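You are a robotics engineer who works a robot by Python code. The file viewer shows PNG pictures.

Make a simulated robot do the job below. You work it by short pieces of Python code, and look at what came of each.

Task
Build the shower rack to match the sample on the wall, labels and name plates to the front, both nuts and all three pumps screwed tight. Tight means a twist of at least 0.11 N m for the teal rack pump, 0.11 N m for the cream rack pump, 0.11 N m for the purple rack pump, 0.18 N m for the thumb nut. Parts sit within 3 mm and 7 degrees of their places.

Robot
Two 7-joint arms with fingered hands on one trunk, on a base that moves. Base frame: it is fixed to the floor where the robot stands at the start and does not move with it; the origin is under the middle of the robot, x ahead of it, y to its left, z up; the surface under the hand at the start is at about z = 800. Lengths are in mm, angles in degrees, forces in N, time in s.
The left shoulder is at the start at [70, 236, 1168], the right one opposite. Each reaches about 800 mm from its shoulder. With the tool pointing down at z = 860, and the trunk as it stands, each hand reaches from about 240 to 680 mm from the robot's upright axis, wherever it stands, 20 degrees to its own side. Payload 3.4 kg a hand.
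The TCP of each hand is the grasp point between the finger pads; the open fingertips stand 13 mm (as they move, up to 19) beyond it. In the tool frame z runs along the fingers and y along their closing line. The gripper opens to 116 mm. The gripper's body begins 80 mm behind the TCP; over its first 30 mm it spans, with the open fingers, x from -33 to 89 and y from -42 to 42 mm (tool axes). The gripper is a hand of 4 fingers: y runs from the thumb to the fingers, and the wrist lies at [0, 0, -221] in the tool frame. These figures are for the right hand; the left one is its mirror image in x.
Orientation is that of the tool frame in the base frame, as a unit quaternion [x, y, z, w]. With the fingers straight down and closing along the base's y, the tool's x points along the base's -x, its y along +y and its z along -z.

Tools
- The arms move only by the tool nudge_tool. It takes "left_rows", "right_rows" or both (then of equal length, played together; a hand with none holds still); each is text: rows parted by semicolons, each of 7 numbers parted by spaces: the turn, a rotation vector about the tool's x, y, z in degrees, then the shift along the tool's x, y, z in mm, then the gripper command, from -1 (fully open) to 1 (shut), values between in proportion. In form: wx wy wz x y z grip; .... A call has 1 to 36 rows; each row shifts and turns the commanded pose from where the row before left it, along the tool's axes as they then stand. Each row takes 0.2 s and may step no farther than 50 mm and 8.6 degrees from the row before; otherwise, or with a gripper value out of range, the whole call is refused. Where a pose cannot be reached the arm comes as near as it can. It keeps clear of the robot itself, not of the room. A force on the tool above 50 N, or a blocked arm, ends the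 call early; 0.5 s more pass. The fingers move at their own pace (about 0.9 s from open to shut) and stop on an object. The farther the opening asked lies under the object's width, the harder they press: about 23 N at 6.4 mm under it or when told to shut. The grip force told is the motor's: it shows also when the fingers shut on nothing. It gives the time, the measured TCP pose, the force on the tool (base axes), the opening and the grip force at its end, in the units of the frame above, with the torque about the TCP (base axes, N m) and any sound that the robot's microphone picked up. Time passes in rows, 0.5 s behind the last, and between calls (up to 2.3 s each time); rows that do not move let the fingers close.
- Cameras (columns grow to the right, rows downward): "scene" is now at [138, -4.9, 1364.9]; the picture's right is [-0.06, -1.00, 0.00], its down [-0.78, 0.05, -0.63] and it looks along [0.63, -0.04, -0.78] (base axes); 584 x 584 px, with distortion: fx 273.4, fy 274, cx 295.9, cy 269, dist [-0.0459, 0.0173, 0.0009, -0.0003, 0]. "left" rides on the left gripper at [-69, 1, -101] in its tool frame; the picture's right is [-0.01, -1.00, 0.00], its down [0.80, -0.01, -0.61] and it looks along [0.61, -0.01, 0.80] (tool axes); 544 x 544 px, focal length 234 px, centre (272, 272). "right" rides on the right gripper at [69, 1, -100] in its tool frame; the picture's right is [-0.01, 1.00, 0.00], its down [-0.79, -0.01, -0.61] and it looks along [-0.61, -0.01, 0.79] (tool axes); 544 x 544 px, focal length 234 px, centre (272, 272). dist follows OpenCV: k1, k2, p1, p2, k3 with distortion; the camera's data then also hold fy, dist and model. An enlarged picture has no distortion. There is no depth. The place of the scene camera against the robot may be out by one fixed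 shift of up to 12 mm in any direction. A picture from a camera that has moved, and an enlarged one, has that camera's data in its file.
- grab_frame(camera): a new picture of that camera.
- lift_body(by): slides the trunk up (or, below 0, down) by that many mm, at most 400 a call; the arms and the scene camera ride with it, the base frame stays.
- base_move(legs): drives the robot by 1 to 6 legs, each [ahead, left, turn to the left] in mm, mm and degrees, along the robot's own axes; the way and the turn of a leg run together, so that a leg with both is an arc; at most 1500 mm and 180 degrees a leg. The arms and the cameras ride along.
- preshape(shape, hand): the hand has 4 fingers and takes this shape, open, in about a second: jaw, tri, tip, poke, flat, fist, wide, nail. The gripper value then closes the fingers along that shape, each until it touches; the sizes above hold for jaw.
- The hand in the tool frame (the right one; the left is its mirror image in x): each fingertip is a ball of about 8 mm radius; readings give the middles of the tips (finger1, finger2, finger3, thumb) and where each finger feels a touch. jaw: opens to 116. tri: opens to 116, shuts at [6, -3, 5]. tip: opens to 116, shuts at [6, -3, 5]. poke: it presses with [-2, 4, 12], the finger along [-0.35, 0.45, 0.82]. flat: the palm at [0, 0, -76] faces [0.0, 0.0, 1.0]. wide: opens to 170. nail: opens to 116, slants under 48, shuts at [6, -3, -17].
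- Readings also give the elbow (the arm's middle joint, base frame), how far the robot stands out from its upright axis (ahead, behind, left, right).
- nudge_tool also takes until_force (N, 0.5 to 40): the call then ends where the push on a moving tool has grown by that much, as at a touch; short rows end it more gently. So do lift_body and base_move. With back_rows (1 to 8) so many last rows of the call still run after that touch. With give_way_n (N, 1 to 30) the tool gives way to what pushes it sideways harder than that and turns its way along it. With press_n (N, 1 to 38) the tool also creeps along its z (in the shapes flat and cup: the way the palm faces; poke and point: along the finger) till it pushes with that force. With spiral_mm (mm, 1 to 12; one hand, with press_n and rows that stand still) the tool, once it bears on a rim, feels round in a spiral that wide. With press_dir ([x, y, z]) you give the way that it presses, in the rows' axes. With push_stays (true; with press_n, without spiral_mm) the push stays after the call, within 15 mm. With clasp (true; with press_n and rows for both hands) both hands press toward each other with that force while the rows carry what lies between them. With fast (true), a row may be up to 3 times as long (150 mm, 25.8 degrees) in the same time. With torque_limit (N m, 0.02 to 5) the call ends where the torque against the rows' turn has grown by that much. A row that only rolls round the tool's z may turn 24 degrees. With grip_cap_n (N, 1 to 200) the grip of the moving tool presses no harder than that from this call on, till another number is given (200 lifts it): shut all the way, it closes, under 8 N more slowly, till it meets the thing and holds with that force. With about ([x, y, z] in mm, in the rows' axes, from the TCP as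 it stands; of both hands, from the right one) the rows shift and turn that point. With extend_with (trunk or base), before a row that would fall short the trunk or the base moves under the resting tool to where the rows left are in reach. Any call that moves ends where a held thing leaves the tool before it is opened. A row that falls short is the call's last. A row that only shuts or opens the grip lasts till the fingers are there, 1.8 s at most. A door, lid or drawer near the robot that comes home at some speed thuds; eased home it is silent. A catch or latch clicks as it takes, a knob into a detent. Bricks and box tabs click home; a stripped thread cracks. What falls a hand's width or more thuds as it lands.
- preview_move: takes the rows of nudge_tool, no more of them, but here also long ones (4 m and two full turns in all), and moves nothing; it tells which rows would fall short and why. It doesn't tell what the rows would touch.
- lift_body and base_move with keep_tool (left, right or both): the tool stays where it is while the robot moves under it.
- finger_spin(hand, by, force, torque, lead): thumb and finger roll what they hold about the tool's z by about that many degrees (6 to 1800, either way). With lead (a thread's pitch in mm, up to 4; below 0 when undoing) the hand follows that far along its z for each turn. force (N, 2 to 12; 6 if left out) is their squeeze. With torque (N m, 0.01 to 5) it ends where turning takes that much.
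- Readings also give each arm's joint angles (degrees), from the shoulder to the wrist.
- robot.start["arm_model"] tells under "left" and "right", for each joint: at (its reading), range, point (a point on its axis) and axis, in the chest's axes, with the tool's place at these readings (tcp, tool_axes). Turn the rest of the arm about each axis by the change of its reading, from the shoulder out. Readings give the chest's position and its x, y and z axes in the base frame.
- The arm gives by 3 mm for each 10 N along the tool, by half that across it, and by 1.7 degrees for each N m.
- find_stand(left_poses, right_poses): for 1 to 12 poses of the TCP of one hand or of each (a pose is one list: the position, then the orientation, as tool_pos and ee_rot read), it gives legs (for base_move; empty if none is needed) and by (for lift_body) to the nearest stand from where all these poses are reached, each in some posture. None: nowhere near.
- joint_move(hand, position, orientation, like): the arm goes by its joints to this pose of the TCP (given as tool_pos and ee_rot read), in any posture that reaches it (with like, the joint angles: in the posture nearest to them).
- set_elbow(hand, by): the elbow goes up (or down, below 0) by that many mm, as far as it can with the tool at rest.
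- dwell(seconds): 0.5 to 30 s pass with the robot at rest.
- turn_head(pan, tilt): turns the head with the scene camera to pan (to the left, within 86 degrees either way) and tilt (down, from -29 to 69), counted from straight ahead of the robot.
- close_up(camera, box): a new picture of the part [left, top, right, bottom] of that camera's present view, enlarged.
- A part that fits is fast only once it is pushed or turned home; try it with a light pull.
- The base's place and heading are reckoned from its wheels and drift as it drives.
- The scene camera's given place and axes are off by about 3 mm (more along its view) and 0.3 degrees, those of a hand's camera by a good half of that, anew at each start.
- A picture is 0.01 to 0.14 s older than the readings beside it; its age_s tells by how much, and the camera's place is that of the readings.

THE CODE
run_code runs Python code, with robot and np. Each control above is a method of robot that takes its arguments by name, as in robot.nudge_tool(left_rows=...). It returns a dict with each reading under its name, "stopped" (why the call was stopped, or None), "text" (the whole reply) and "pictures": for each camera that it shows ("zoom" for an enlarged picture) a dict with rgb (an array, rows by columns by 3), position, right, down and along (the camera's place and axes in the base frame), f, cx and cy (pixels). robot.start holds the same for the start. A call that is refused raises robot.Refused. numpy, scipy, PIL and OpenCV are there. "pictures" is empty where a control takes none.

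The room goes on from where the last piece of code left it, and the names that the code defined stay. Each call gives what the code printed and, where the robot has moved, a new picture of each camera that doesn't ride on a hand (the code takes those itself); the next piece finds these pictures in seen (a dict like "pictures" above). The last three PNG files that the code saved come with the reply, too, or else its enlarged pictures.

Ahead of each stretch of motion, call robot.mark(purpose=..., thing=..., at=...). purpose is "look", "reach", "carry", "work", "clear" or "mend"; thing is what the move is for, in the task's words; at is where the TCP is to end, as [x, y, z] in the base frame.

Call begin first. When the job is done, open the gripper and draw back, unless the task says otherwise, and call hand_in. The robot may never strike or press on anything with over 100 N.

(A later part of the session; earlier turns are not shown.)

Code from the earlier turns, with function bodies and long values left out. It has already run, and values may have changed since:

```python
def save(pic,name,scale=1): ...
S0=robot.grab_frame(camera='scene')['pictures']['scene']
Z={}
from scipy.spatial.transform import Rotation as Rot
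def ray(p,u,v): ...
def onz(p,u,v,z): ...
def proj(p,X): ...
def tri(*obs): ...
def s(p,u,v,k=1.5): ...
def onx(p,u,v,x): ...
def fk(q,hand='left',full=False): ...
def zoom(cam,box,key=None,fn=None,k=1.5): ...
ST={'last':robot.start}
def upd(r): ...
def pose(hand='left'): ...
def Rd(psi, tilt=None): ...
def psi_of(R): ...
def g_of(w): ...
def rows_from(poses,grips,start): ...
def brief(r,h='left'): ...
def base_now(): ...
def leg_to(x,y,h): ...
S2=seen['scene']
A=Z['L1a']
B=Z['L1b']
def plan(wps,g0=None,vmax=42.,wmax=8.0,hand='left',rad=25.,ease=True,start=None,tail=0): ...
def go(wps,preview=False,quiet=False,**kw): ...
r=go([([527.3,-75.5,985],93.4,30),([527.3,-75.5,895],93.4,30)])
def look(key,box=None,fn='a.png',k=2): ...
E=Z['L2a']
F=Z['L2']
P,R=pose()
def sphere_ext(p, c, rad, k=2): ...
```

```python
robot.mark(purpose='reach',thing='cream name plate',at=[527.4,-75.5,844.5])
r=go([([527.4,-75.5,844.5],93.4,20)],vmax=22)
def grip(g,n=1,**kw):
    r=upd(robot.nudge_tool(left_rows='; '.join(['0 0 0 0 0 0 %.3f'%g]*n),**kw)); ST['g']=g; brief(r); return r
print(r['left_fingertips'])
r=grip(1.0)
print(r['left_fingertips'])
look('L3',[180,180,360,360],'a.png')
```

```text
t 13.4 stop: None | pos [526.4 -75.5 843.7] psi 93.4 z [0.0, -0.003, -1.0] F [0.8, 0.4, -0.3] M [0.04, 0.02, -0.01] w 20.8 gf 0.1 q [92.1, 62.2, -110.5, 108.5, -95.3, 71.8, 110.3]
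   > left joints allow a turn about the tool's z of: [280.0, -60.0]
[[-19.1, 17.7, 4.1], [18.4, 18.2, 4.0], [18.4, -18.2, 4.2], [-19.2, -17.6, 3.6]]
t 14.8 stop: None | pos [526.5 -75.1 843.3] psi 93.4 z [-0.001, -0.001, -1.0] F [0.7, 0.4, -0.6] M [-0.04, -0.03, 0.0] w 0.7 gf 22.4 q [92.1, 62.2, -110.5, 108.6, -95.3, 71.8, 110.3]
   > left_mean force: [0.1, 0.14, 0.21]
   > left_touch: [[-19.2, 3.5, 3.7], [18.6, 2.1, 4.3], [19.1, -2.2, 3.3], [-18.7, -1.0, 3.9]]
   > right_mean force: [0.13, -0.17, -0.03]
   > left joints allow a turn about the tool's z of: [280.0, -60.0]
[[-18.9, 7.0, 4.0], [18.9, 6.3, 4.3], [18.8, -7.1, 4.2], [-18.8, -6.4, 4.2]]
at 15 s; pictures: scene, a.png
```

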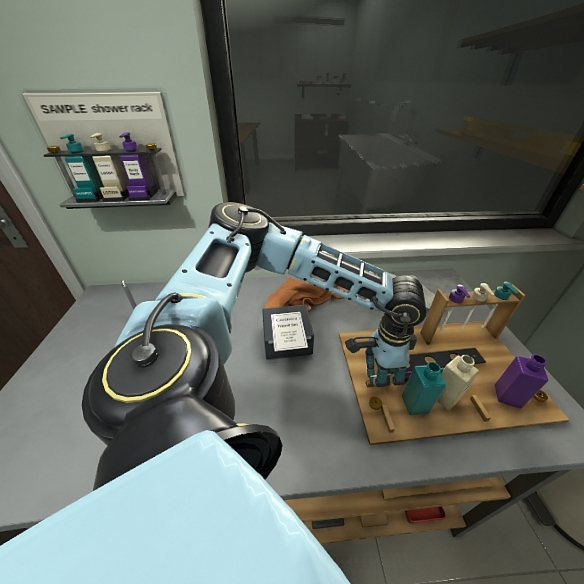

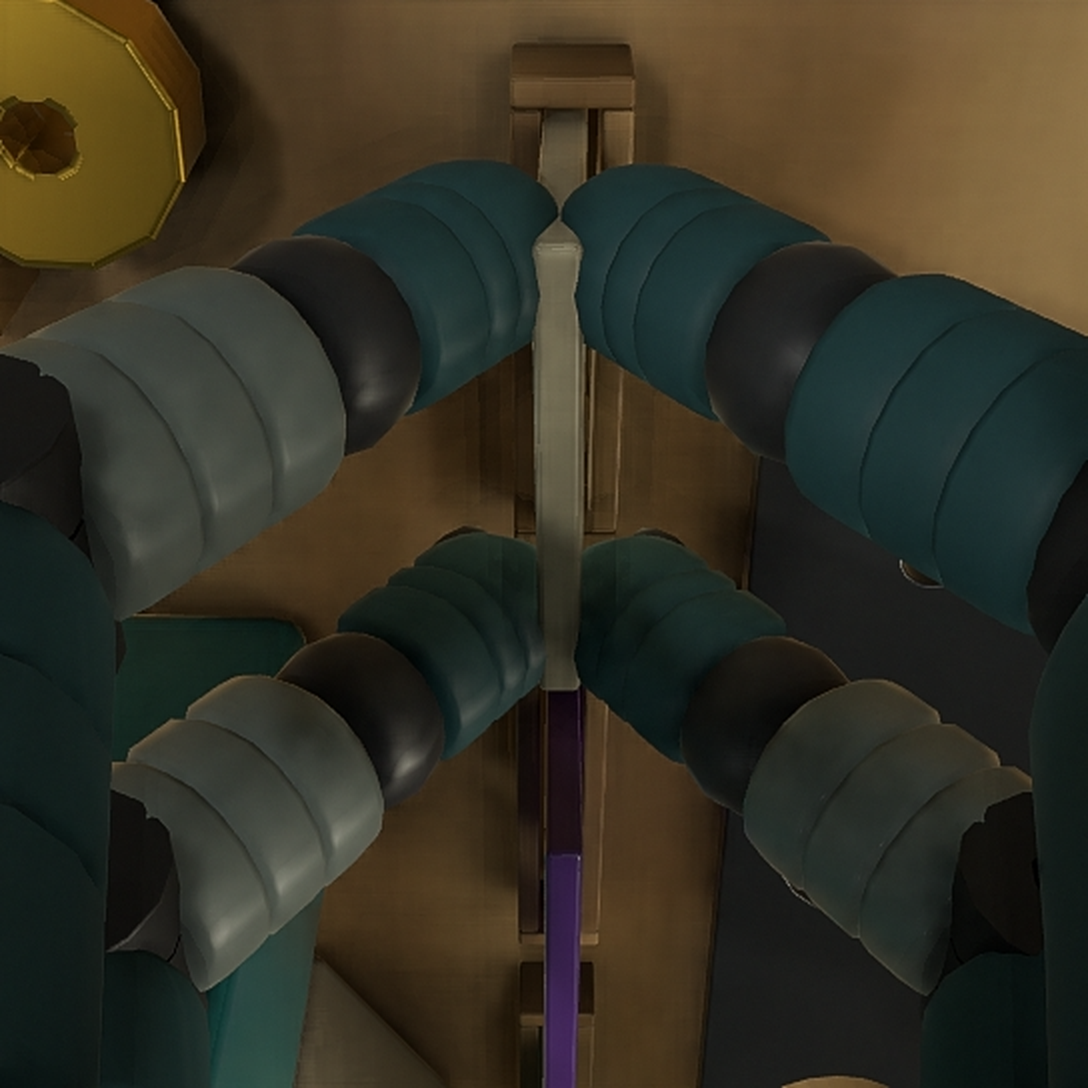

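```python
Sm=Z['sample']
for x in (860,880,900,920):
    a=onx(*s(Sm,138,484,2),x-4);b=onx(*s(Sm,897,472,2),x+4);print(x,a,b,np.linalg.norm(a-b), onx(*s(Sm,1020,905,2),x-48), onx(*s(Sm,205,418,2),x-40))
print('wall foot',onz(S2,200,276,800),onz(S2,100,287,800))
print('card top',tri((S0,219,225),(S2,271,316)),'box back',tri((S0,212,219),(S2,263,309)),tri((S0,255,215),(S2,309,307)))
print('sill',tri((S0,187,152),(S2,231,232)))
go([([526.5,-75.1,900],93.4,None),([560,-20,990],93,None),([700,380,990],90,None),([729,442,960],89.5,None),([729,442,905],89.5,None)],preview=True,rad=40)
```

```text
860 [ 856.    647.92 1258.25] [ 864.    429.56 1257.92] 218.50680152823108 [ 812.    407.5  1141.87] [ 820.    592.42 1281.9 ]
880 [ 876.    663.83 1254.33] [ 884.    438.79 1254.04] 225.17864251885987 [ 832.    416.79 1133.93] [ 840.    607.47 1278.51]
900 [ 896.    679.73 1250.41] [ 904.    448.02 1250.16] 231.85074275330606 [ 852.    426.08 1125.98] [ 860.    622.52 1275.12]
920 [ 916.    695.64 1246.49] [ 924.    457.25 1246.27] 238.52308047643405 [ 872.    435.37 1118.04] [ 880.    637.58 1271.73]
wall foot [966.56 435.4  800.  ] [917.17 766.76 800.  ]
card top (array([696.26, 167.81, 871.33]), [1.7, 1.7]) box back (array([724.48, 190.64, 869.45]), [1.51, 1.51]) (array([700.02,  68.96, 896.8 ]), [1.85, 1.85])
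sill (array([1179.61,  354.58,  844.57]), [12.28, 12.28])
19 rows: every row is in reach
left fingertips at the last pose, as now bent (base frame): [[722.0, 461.0, 903.0], [722.0, 423.0, 903.0], [736.0, 423.0, 903.0], [735.0, 461.0, 903.0]]
at 15 s; pictures: scene
```

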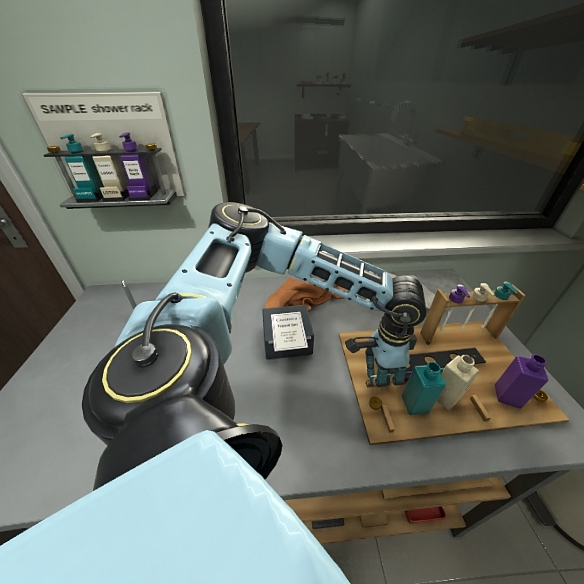

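```python
robot.mark(purpose='carry',thing='cream name plate',at=[729,442,843])
r=go([([526.5,-75.1,905],93.4,None),([560,-10,985],93,None),([690,350,985],90,None),([715,425,965],89.5,None)],rad=40)
look('K2');look('K2a',[215,40,395,220],'b.png');look('K2b',[215,200,395,380],'c.png')
```

```text
t 18.9 stop: None | pos [715.1 425.  968.9] psi 89.5 z [0.0, 0.0, -1.0] F [0.8, -0.5, 0.1] M [-0.01, 0.0, -0.01] w 0.7 gf 22.6 q [92.3, 132.3, -86.0, 88.4, -91.7, 95.5, 15.2]
   > left_touch: [[-18.8, 1.8, 3.8], [18.5, 2.2, 4.6], [18.8, -1.7, 4.1], [-19.1, -1.9, 4.0]]
   > left joints allow a turn about the tool's z of: [180.0, -150.0]
at 19 s; pictures: scene, a.png, b.png, c.png
```

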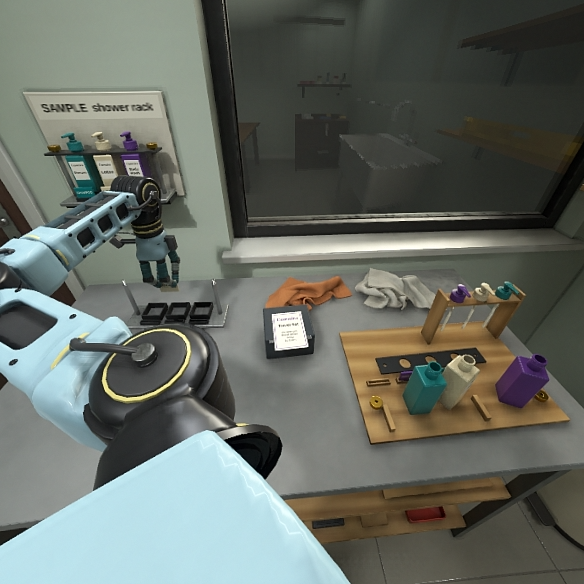

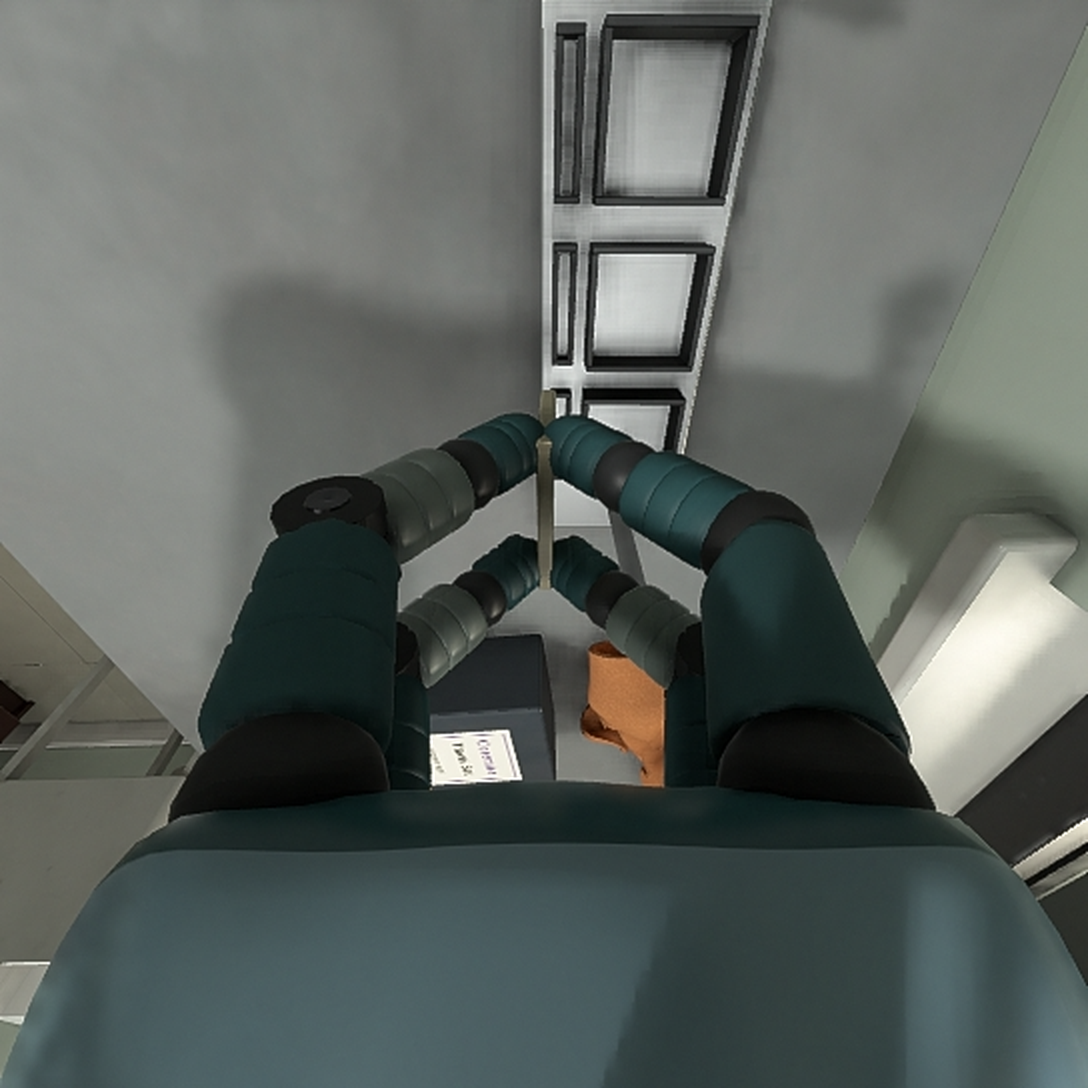

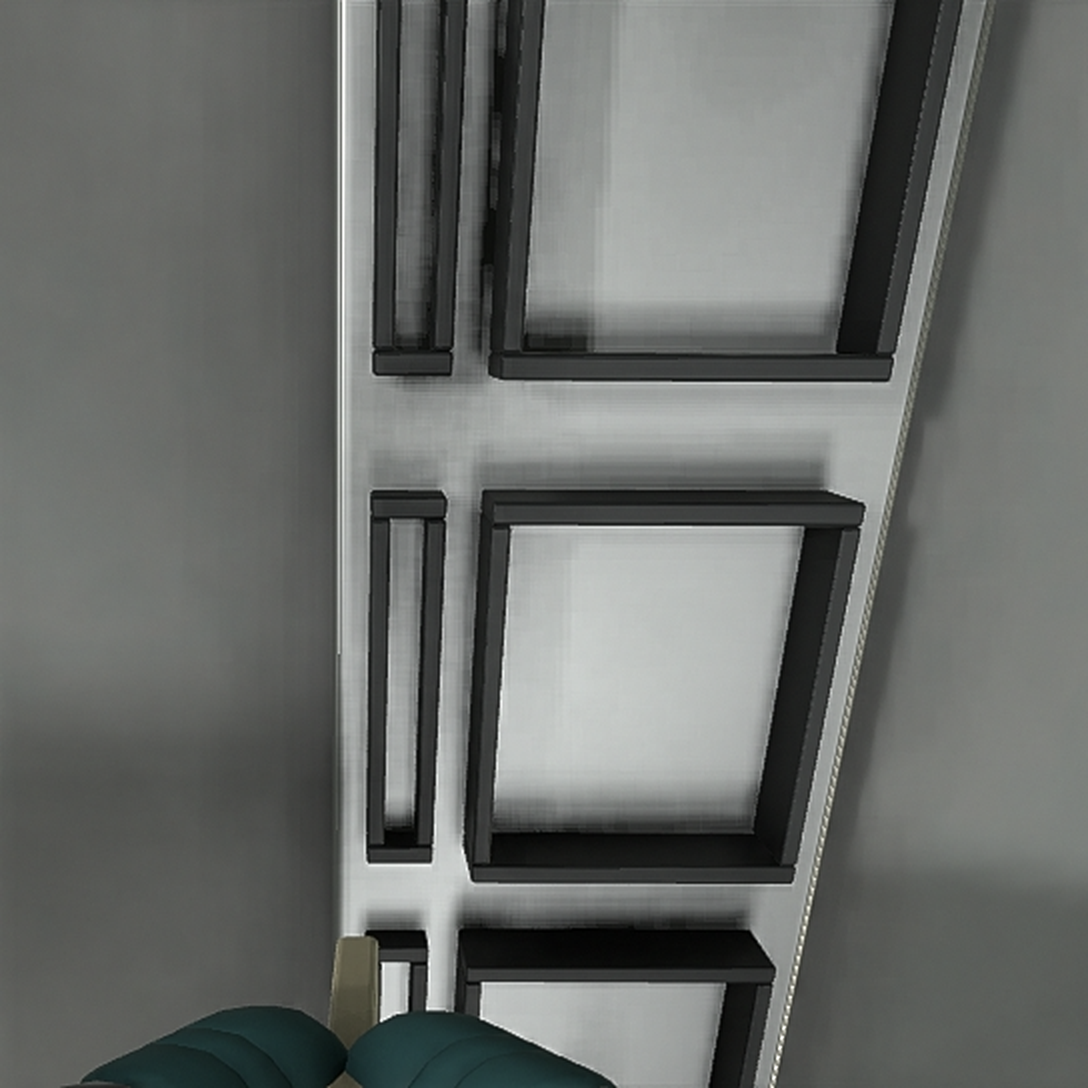

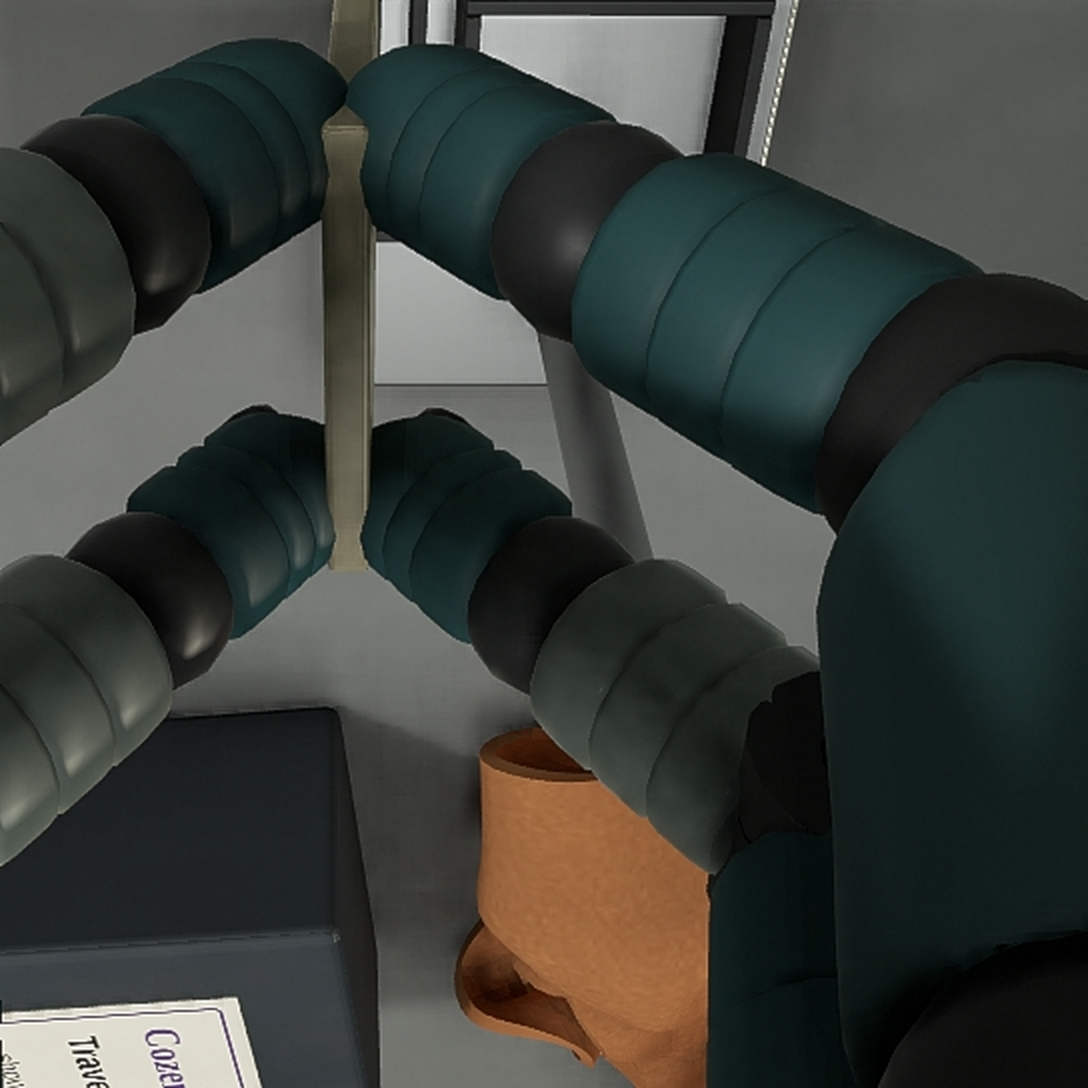

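```python
G=Z['K2a'];zoom('scene',[110,250,240,340],'S3a',None)
print(ST['last']['chest position'])
sl=np.array([onz(*s(G,u,v,2),818) for u,v in [(389,518),(426,519),(383,846),(416,846)]]);print(sl,sl.mean(0))
pk=np.array([onz(*s(G,u,v,2),826) for u,v in [(510,526),(842,529),(491,866),(780,867)]]);print(pk,pk.mean(0))
print([onz(*s(G,u,v,2),808) for u,v in [(338,20),(338,900)]])
c=sl.mean(0)
robot.mark(purpose='carry',thing='cream name plate',at=[c[0],c[1],843])
r=go([([c[0],c[1],920],89.5,None),([c[0],c[1],866],89.5,None)],vmax=30)
look('K3',None,'a.png');look('K3a',[215,120,395,300],'b.png')
```

```text
[67.3, 169.0, 1166.1]
[[722.19 469.86 818.  ]
 [727.78 469.73 818.  ]
 [722.01 422.01 818.  ]
 [727.67 422.   818.  ]] [724.91 445.9  818.  ]
[[739.73 469.57 826.  ]
 [788.47 469.14 826.  ]
 [739.93 421.01 826.  ]
 [788.35 420.78 826.  ]] [764.12 445.13 826.  ]
[array([714.68, 525.23, 808.  ]), array([714.2 , 409.67, 808.  ])]
t 20.4 stop: None | pos [726.2 443.9 864.3] psi 89.5 z [0.0, 0.0, -1.0] F [-0.2, -0.3, -0.5] M [0.01, 0.01, 0.01] w 0.6 gf 23.1 q [98.6, 130.4, -104.8, 80.5, -94.2, 80.9, 10.4]
   > left_touch: [[-19.4, 2.0, 4.0], [17.8, 2.0, 3.8], [19.3, -2.2, 4.5], [-18.4, -0.8, 4.4]]
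   > left joints allow a turn about the tool's z of: [180.0, -160.0]
at 20 s; pictures: scene, a.png, b.png
```

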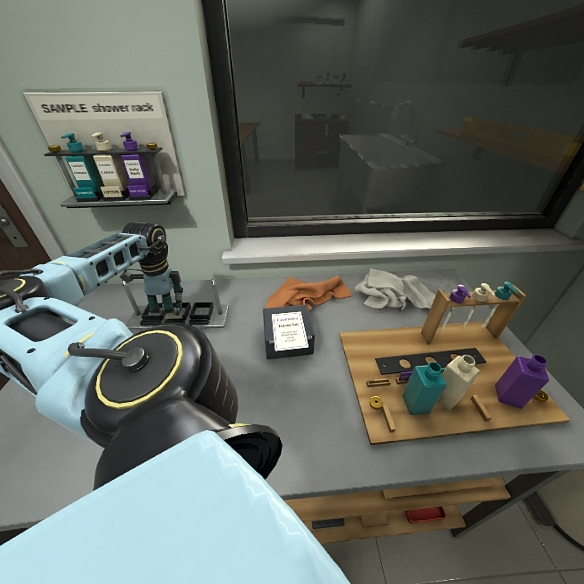

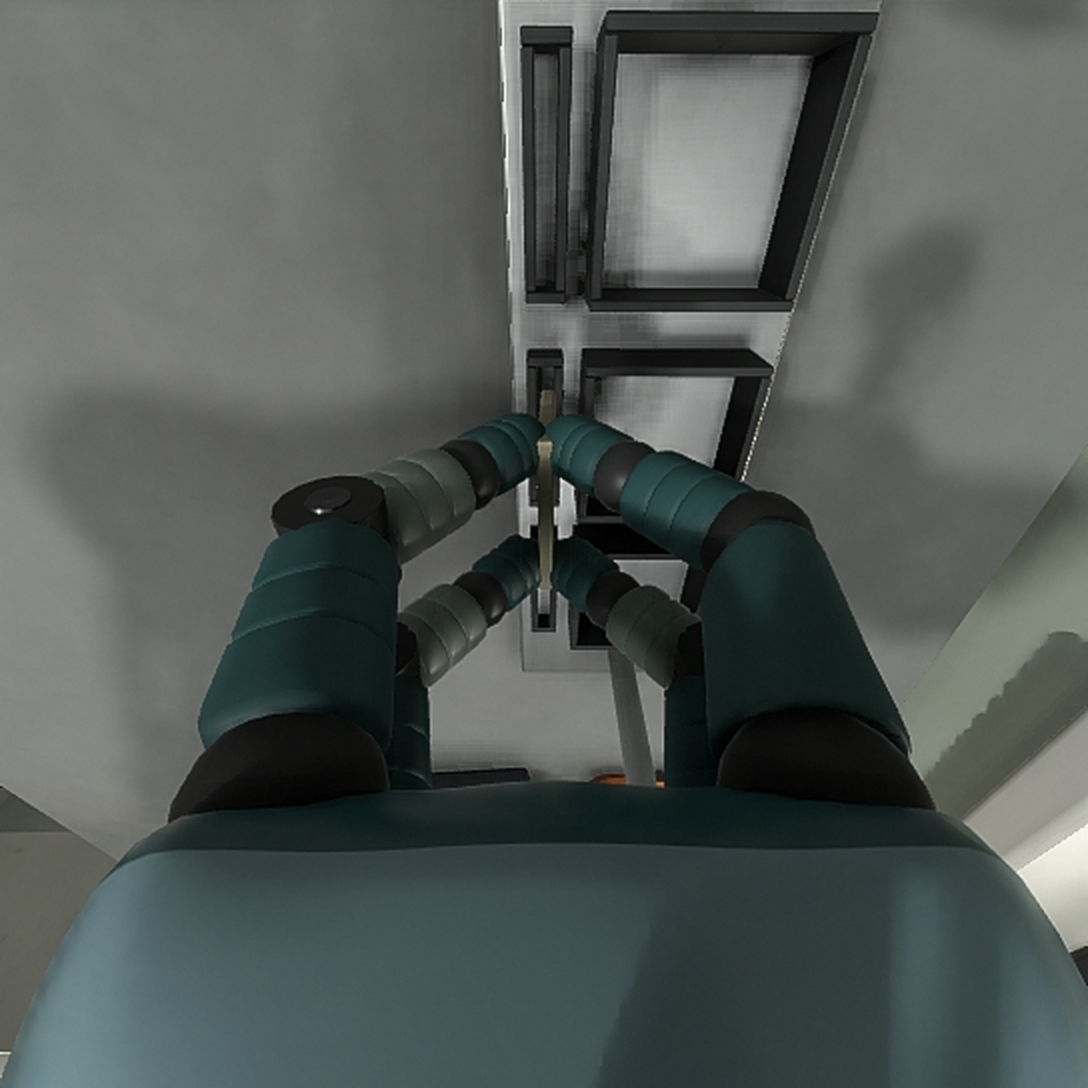

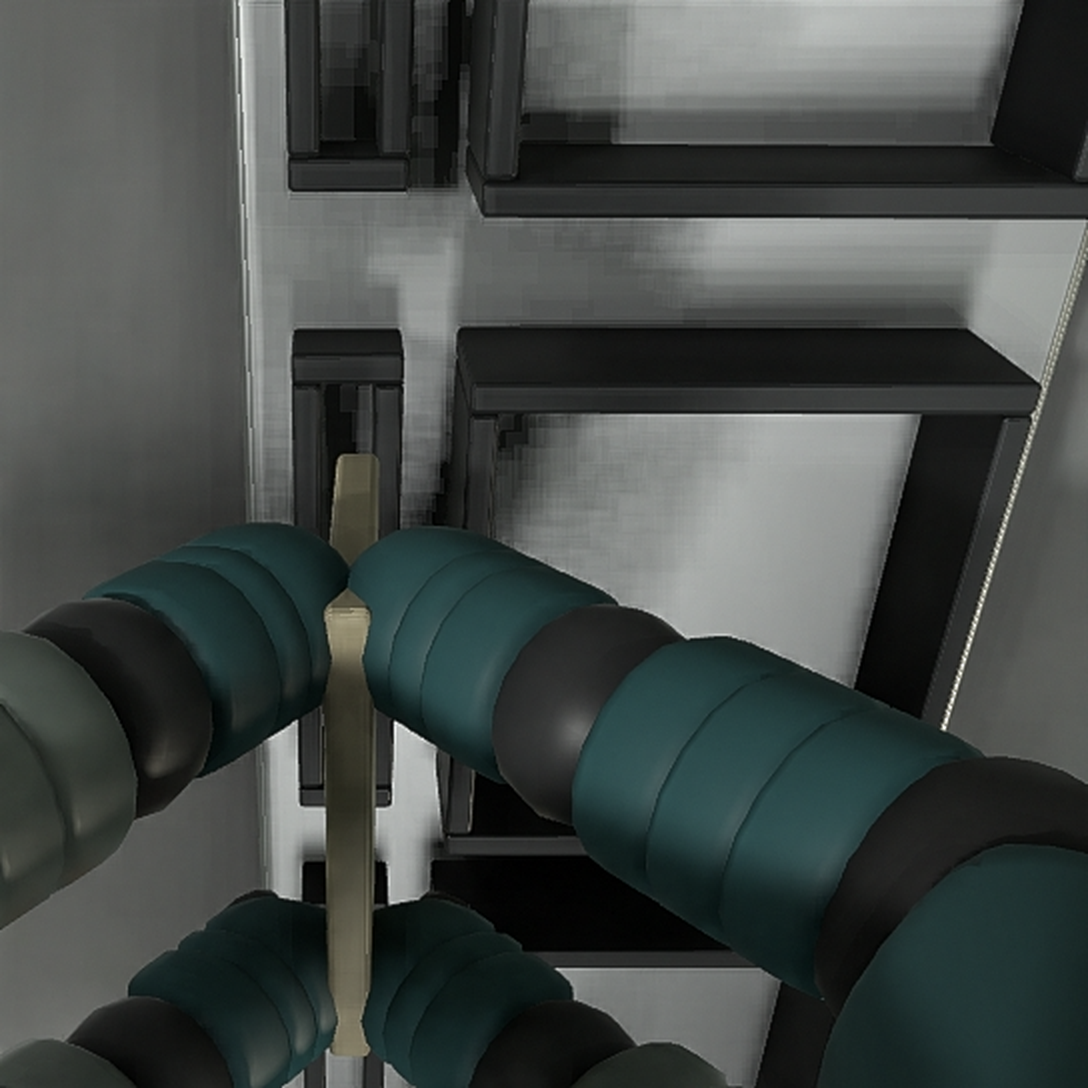

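```python
H=Z['K3a']
for a,b in [((320,385),(389,518)),((375,386),(426,519)),((300,805),(367,862)),((391,805),(432,862)),((495,414),(510,526)),((1004,417),(842,529)),((289,190),(373,374)),((407,190),(452,374)),((460,329),(484,491)),((967,329),(828,492))]:
    print(tri(s(H,*a,2),s(G,*b,2)))
P,R=pose();print(P)
# plate: top is 2.2 above TCP, bottom 33.8 below
for (u,v),dz in [((347,608),2.2),((349,1054),2.2),((358,455),-33.8)]:
    print(onz(*s(H,u,v,2),P[2]+dz)-P)
print('slot from this view',[onz(*s(H,u,v,2),817.5) for u,v in [(320,385),(375,386),(300,805),(391,805),(293,384),(403,384)]])
zoom('left',[255,160,300,205],'K3z','a.png',1.5)
```

```text
(array([722.77, 469.74, 818.04]), [0.59, 0.59])
(array([728.35, 469.67, 818.29]), [0.59, 0.59])
(array([719.8 , 419.31, 818.21]), [0.52, 0.52])
(array([730.99, 419.41, 818.44]), [0.51, 0.51])
(array([739.93, 469.73, 827.59]), [0.36, 0.36])
(array([787.81, 469.81, 829.72]), [0.54, 0.54])
(array([720.09, 487.23, 815.78]), [0.5, 0.5])
(array([731.36, 487.35, 817.06]), [0.4, 0.4])
(array([737.59, 472.52, 808.38]), [0.46, 0.46])
(array([790.34, 472.77, 810.51]), [0.46, 0.46])
[726.2 443.9 864.3]
[-0.17 23.84  2.2 ]
[  0.02 -21.54   2.2 ]
[  0.93  22.89 -33.8 ]
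slot from this view [array([723.34, 469.45, 817.5 ]), array([728.94, 469.34, 817.5 ]), array([720.28, 418.76, 817.5 ]), array([731.53, 418.75, 817.5 ]), array([720.59, 469.55, 817.5 ]), array([731.79, 469.54, 817.5 ])]
at 20 s; pictures: a.png
```

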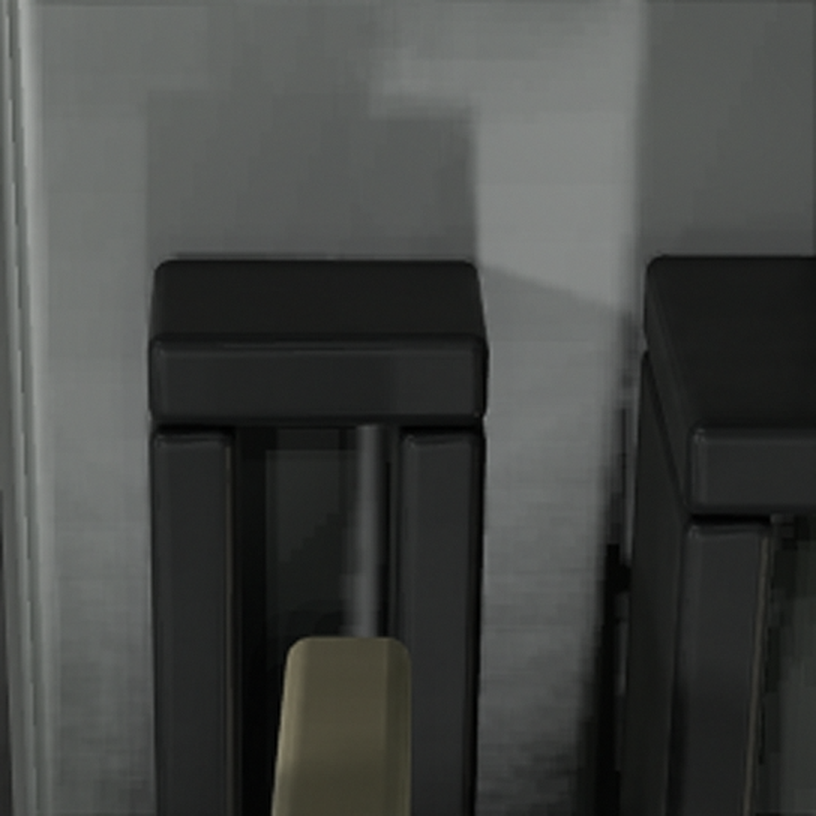

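```python
def rel(steps,g=None,**kw):
    """steps: list of world-frame (dx,dy,dz[,dpsi]); orientation otherwise kept"""
    P,R=pose(); g=ST['g'] if g is None else g
    poses=[];p=P.copy();r_=R;dps=0
    for st in steps:
        p=p+np.array(st[:3],float)
        if len(st)>3: r_=Rot.from_euler('z',st[3],degrees=True)*r_;dps+=st[3]
        poses.append((p.copy(),r_))
    gs=list(g) if hasattr(g,'__len__') else [g]*len(steps)
    r=upd(robot.nudge_tool(left_rows=rows_from(poses,gs,(P,R)),**kw)); ST['g']=gs[-1]; ST['psi']+=dps; brief(r); return r
r=rel([(-1.0,1.1,-5),(0,0,-5),(0,0,-4),(0,0,-4),(0,0,-3),(0,0,-2),(0,0,-2)],until_force=4)
look('K4',[215,120,395,300],'a.png')
```

```text
t 22.5 stop: stopped in row 7 (left hand): the force on the tool changed by as much as was asked; the commanded pose now lies on the row's line, as far along as the tool got | pos [725.  447.3 843.9] psi 89.5 z [0.0, 0.003, -1.0] F [-0.8, -0.8, 0.7] M [0.02, 0.01, -0.03] w 0.7 gf 22.9 q [99.4, 129.7, -108.7, 78.6, -93.8, 77.5, 9.6]
   > left_touch: [[-19.0, 2.3, 4.0], [19.2, 1.9, 4.1], [19.0, -2.2, 3.7], [-19.0, -2.4, 4.5]]
   > left joints allow a turn about the tool's z of: [180.0, -160.0]
   > stopped in row 7 (left hand): the force on the tool changed by as much as was asked; the commanded pose now lies on the row's line, as far along as the tool got
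at 22 s; pictures: scene, a.png
```

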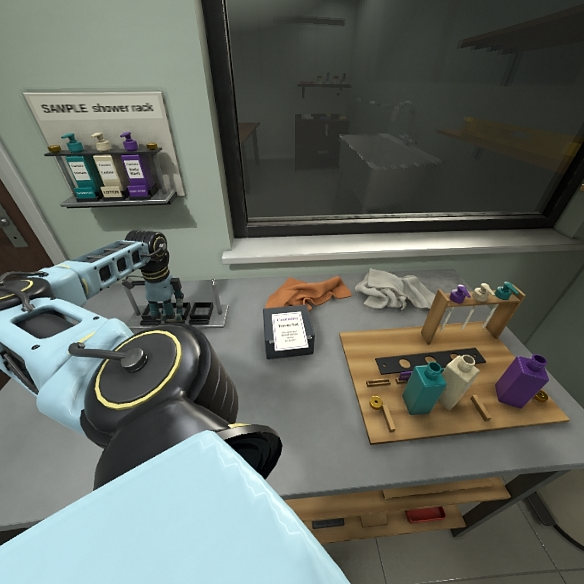

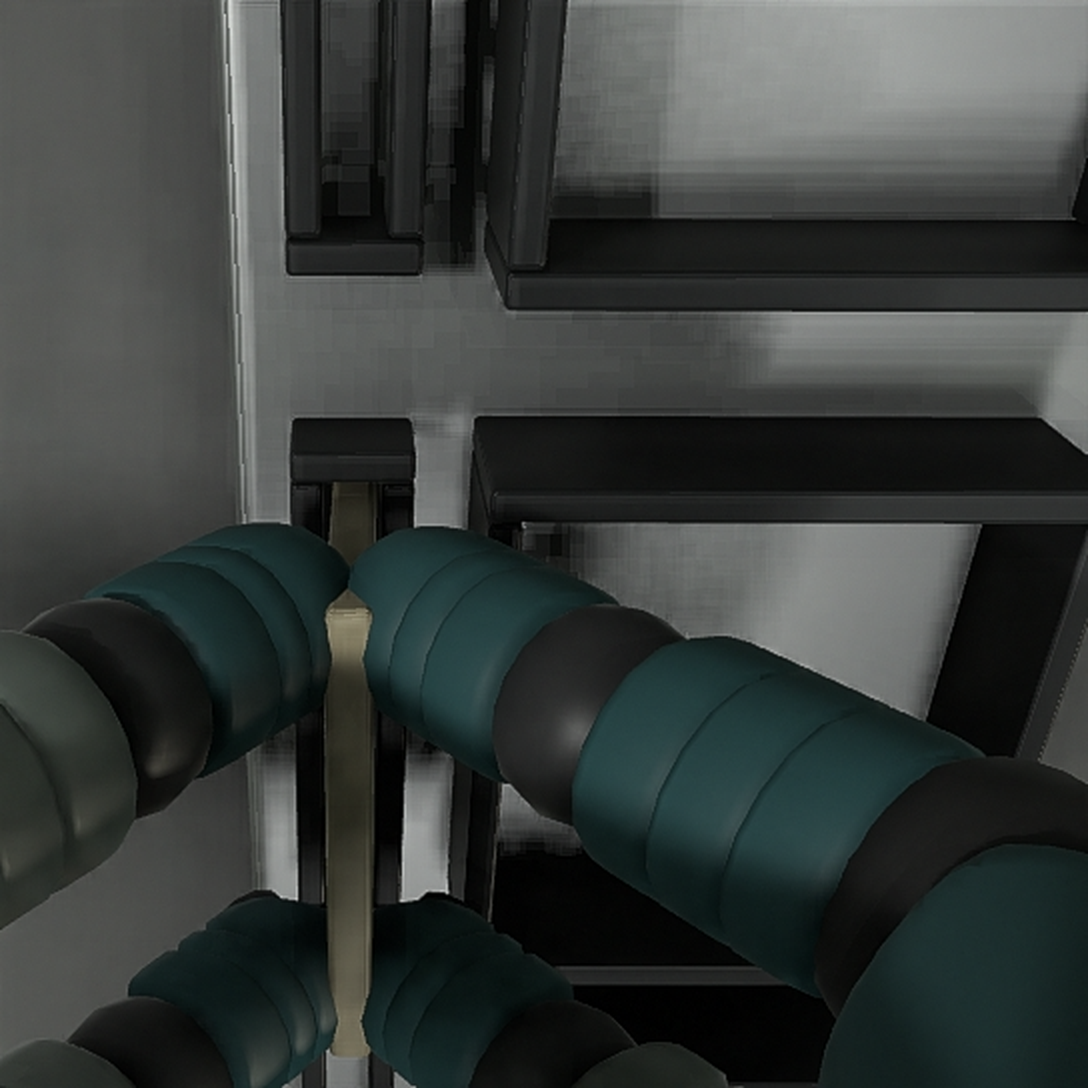

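```python
print([onz(*s(Z['K4'],u,v,2),818) for u,v in [(323,483),(381,483)]])
cc=np.array([onz(*s(B,u,v,2),923) for u,v in [(598,468),(927,468),(878,858),(577,858)]]);print(cc,cc.mean(0))
def yaw_of(a,b): return np.degrees(np.arctan2(b[1]-a[1],b[0]-a[0]))
print(yaw_of(cc[1],cc[2]),yaw_of(cc[0],cc[3]),yaw_of(cc[1],cc[0])+90,yaw_of(cc[2],cc[3])+90)
P,R=pose()
robot.mark(purpose='clear',thing='cream name plate',at=[P[0],P[1],880])
r=rel([(0,0,0),(0,0,8),(0,0,25)],g=g_of(16))
look('K5',[215,120,395,300],'a.png')
c=cc.mean(0)
robot.mark(purpose='reach',thing='cream bottle',at=[c[0],c[1],972])
r=go([([720,440,975],90,20),([690,350,1000],92,30),([520,-130,1000],118,58),([c[0],c[1],972],121.5,58)],rad=40)
look('C1',None,'b.png');look('C1a',[170,130,380,340],'c.png')
```

```text
[array([723.37, 469.82, 818.  ]), array([728.64, 469.82, 818.  ])]
[[ 520.6  -223.64  923.  ]
 [ 483.56 -245.64  923.  ]
 [ 459.67 -207.33  923.  ]
 [ 497.19 -185.04  923.  ]] [ 490.26 -215.41  923.  ]
121.94999878084396 121.23713853805494 120.71671184316097 120.70864145457398
t 24.3 stop: None | pos [724.6 448.  878. ] psi 89.5 z [0.001, 0.001, -1.0] F [-0.5, 0.1, 0.1] M [-0.04, 0.0, 0.0] w 15.0 gf 0.2 q [96.0, 130.8, -102.3, 80.8, -92.7, 81.5, 10.0]
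   > left joints allow a turn about the tool's z of: [180.0, -160.0]
t 29.2 stop: None | pos [ 490.6 -215.8  967.8] psi 121.6 z [-0.001, 0.003, -1.0] F [-0.2, 0.8, 0.7] M [0.01, 0.04, 0.02] w 56.7 gf 0.1 q [88.5, 34.7, -83.4, 80.5, -92.1, 95.5, 137.0]
   > left joints allow a turn about the tool's z of: [300.0, -30.0]
at 29 s; pictures: scene, a.png, b.png, c.png
```

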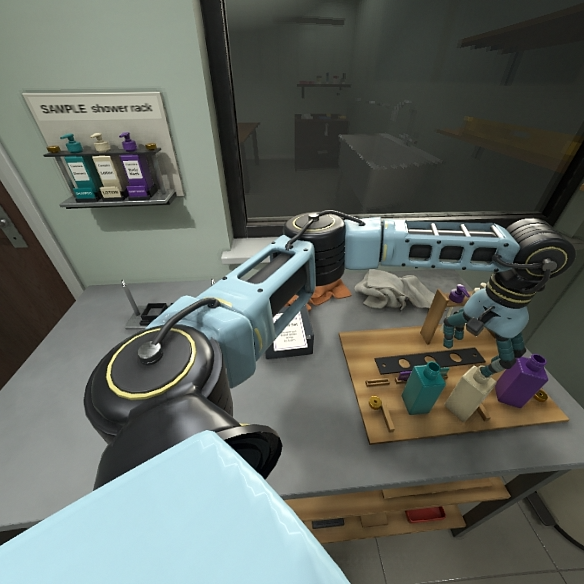

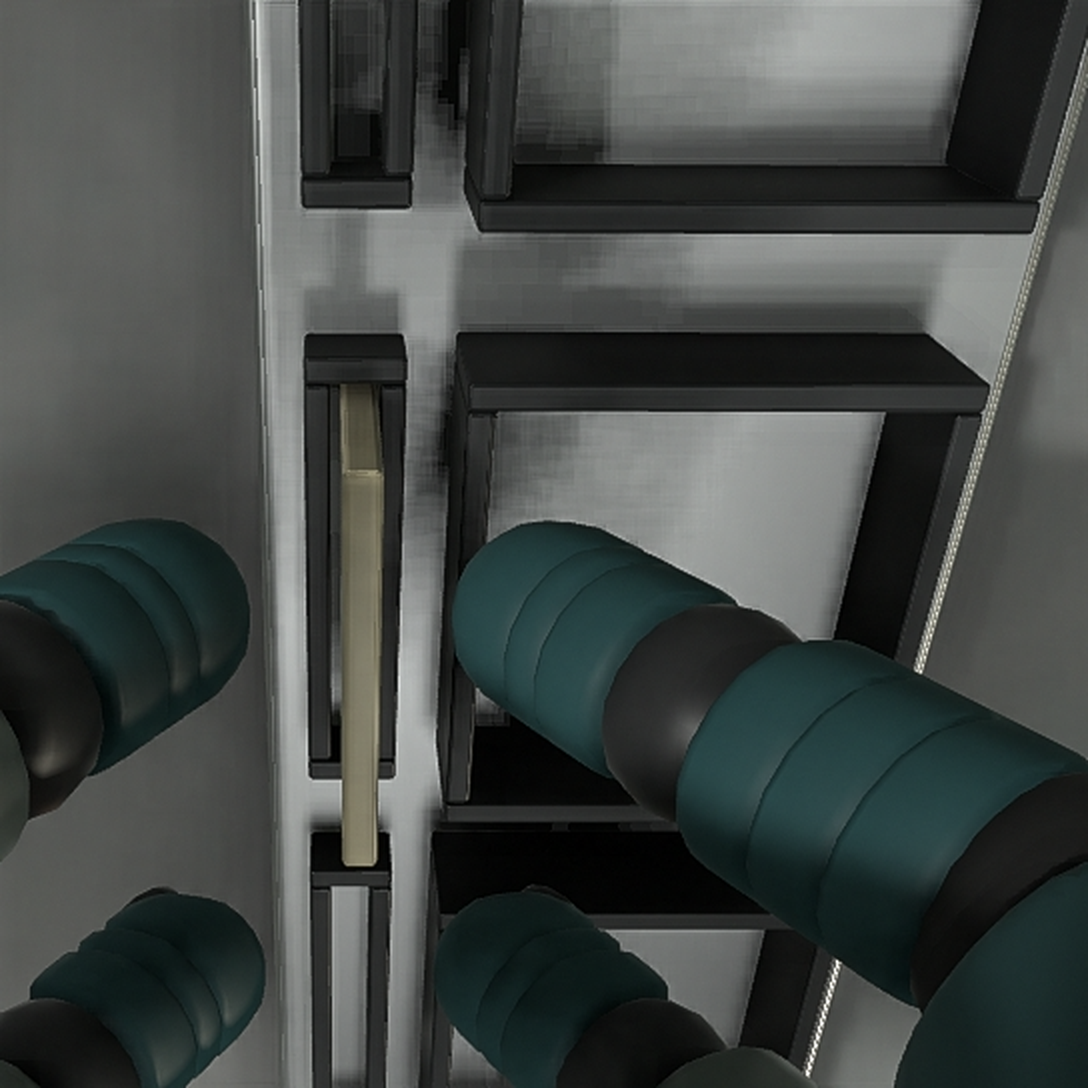

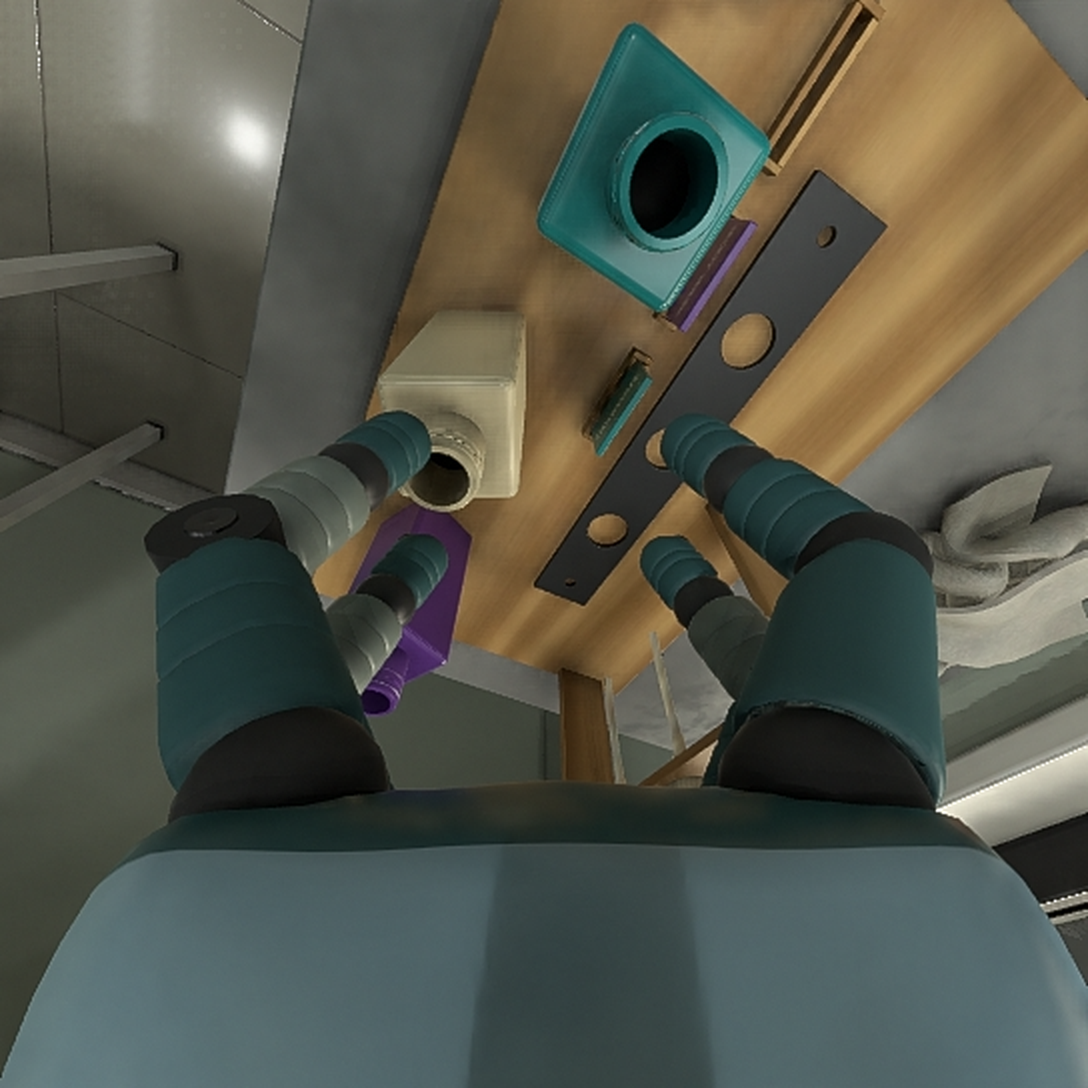

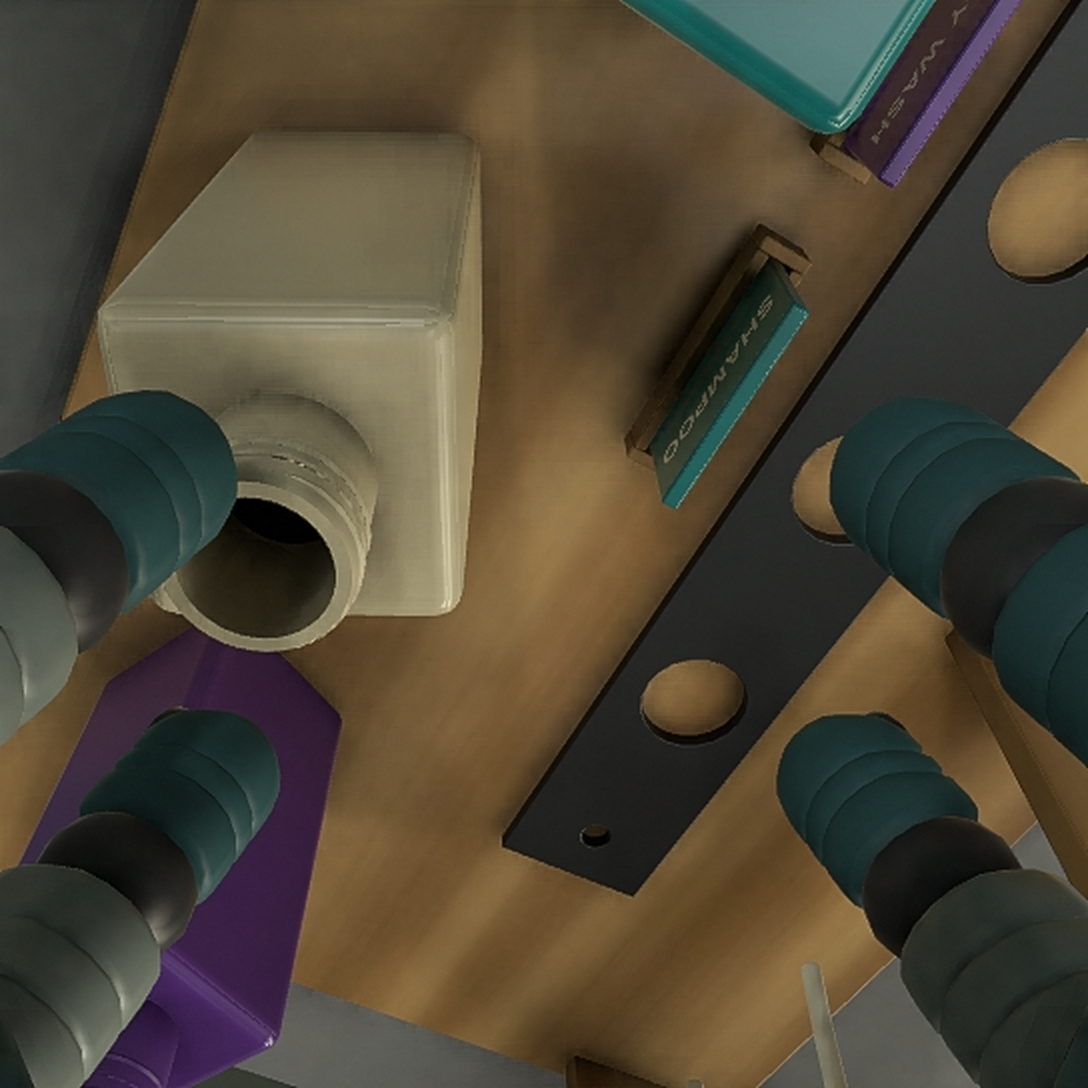

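```python
Q=Z['C1a'];QF=Z['C1']
print('bottom',[onz(*s(Q,u,v,2),810) for u,v in [(252,131),(478,134)]])
cc=np.array([onz(*s(Q,u,v,2),922) for u,v in [(98,305),(456,308),(458,616),(152,614)]]);print(cc,cc.mean(0))
print('neck',onz(*s(Q,256,568,2),950))
print('teal neck',onz(*s(QF,671,179,2),950), tri(s(QF,671,179,2),s(A,891,610,2)))
print('teal plate',tri(s(Q,800,310,2),s(B,376,615,2)),tri(s(Q,670,503,2),s(B,509,305,2)))
print(ST['last']['text'])
zoom('scene',[400,320,560,450],'S4a','a.png',1.5)
save(S2['rgb'][305:465,400:560],'b.png',5)
```

```text
bottom [array([ 433.51, -227.51,  810.  ]), array([ 471.22, -204.61,  810.  ])]
[[ 434.5  -224.75  922.  ]
 [ 471.28 -202.21  922.  ]
 [ 493.12 -239.68  922.  ]
 [ 456.06 -262.45  922.  ]] [ 463.74 -232.27  922.  ]
neck [ 463.36 -230.66  950.  ]
teal neck [ 474.57 -142.61  950.  ] (array([ 475.99, -142.14,  940.71]), [0.71, 0.71])
teal plate (array([ 534.19, -192.06,  845.03]), [0.32, 0.32]) (array([ 537.16, -236.92,  843.68]), [0.04, 0.04])
t: 29.2
left_tool_pos: [490.6, -215.8, 967.8]
left_ee_rot: [0.873, -0.488, -0.001, -0.001]
left_force: [-0.2, 0.8, 0.7]
left_moment: [0.01, 0.04, 0.02]
left_grip_width: 56.7
left_finger_force: 0.1
left_shape: jaw
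left_fingertips: [[-19.4, 35.9, 4.9], [18.4, 37.4, 4.9], [19.4, -36.4, 4.1], [-19.5, -35.9, 4.7]]
left_joint angles: [88.5, 34.7, -83.4, 80.5, -92.1, 95.5, 137.0]
left_elbow: [540.6, 83.6, 1164.5]
right_tool_pos: [161.7, -391.0, 1103.8]
right_ee_rot: [0.499, 0.866, 0.0, -0.001]
right_force: [-1.2, -0.7, -0.1]
right_moment: [-0.02, 0.0, 0.01]
right_grip_width: 115.9
right_finger_force: 0.0
right_shape: jaw
right_fingertips: [[19.4, 66.1, 6.1], [-19.3, 65.9, 4.4], [-19.0, -66.2, 4.3], [19.0, -66.4, 5.4]]
right_joint angles: [94.6, 34.2, -67.3, 77.3, -91.9, 115.5, 133.4]
right_elbow: [-96.5, -284.8, 1196.5]
left joints allow a turn about the tool's z of: [300.0, -30.0]
trunk travel left (down, up): [-674.0, 266.0]
robot x, y, heading: [69.4, 169.3, -59.8]
stands out: [597.0, 263.0, 437.0, 443.0]
chest position: [67.4, 165.2, 1166.8]
chest axes: [[0.5024, -0.8646, -0.0034], [0.8646, 0.5024, -0.0001], [0.0018, -0.0029, 1.0]]
head pan, tilt: [58.0, 36.1]
at 29 s; pictures: a.png, b.png
```

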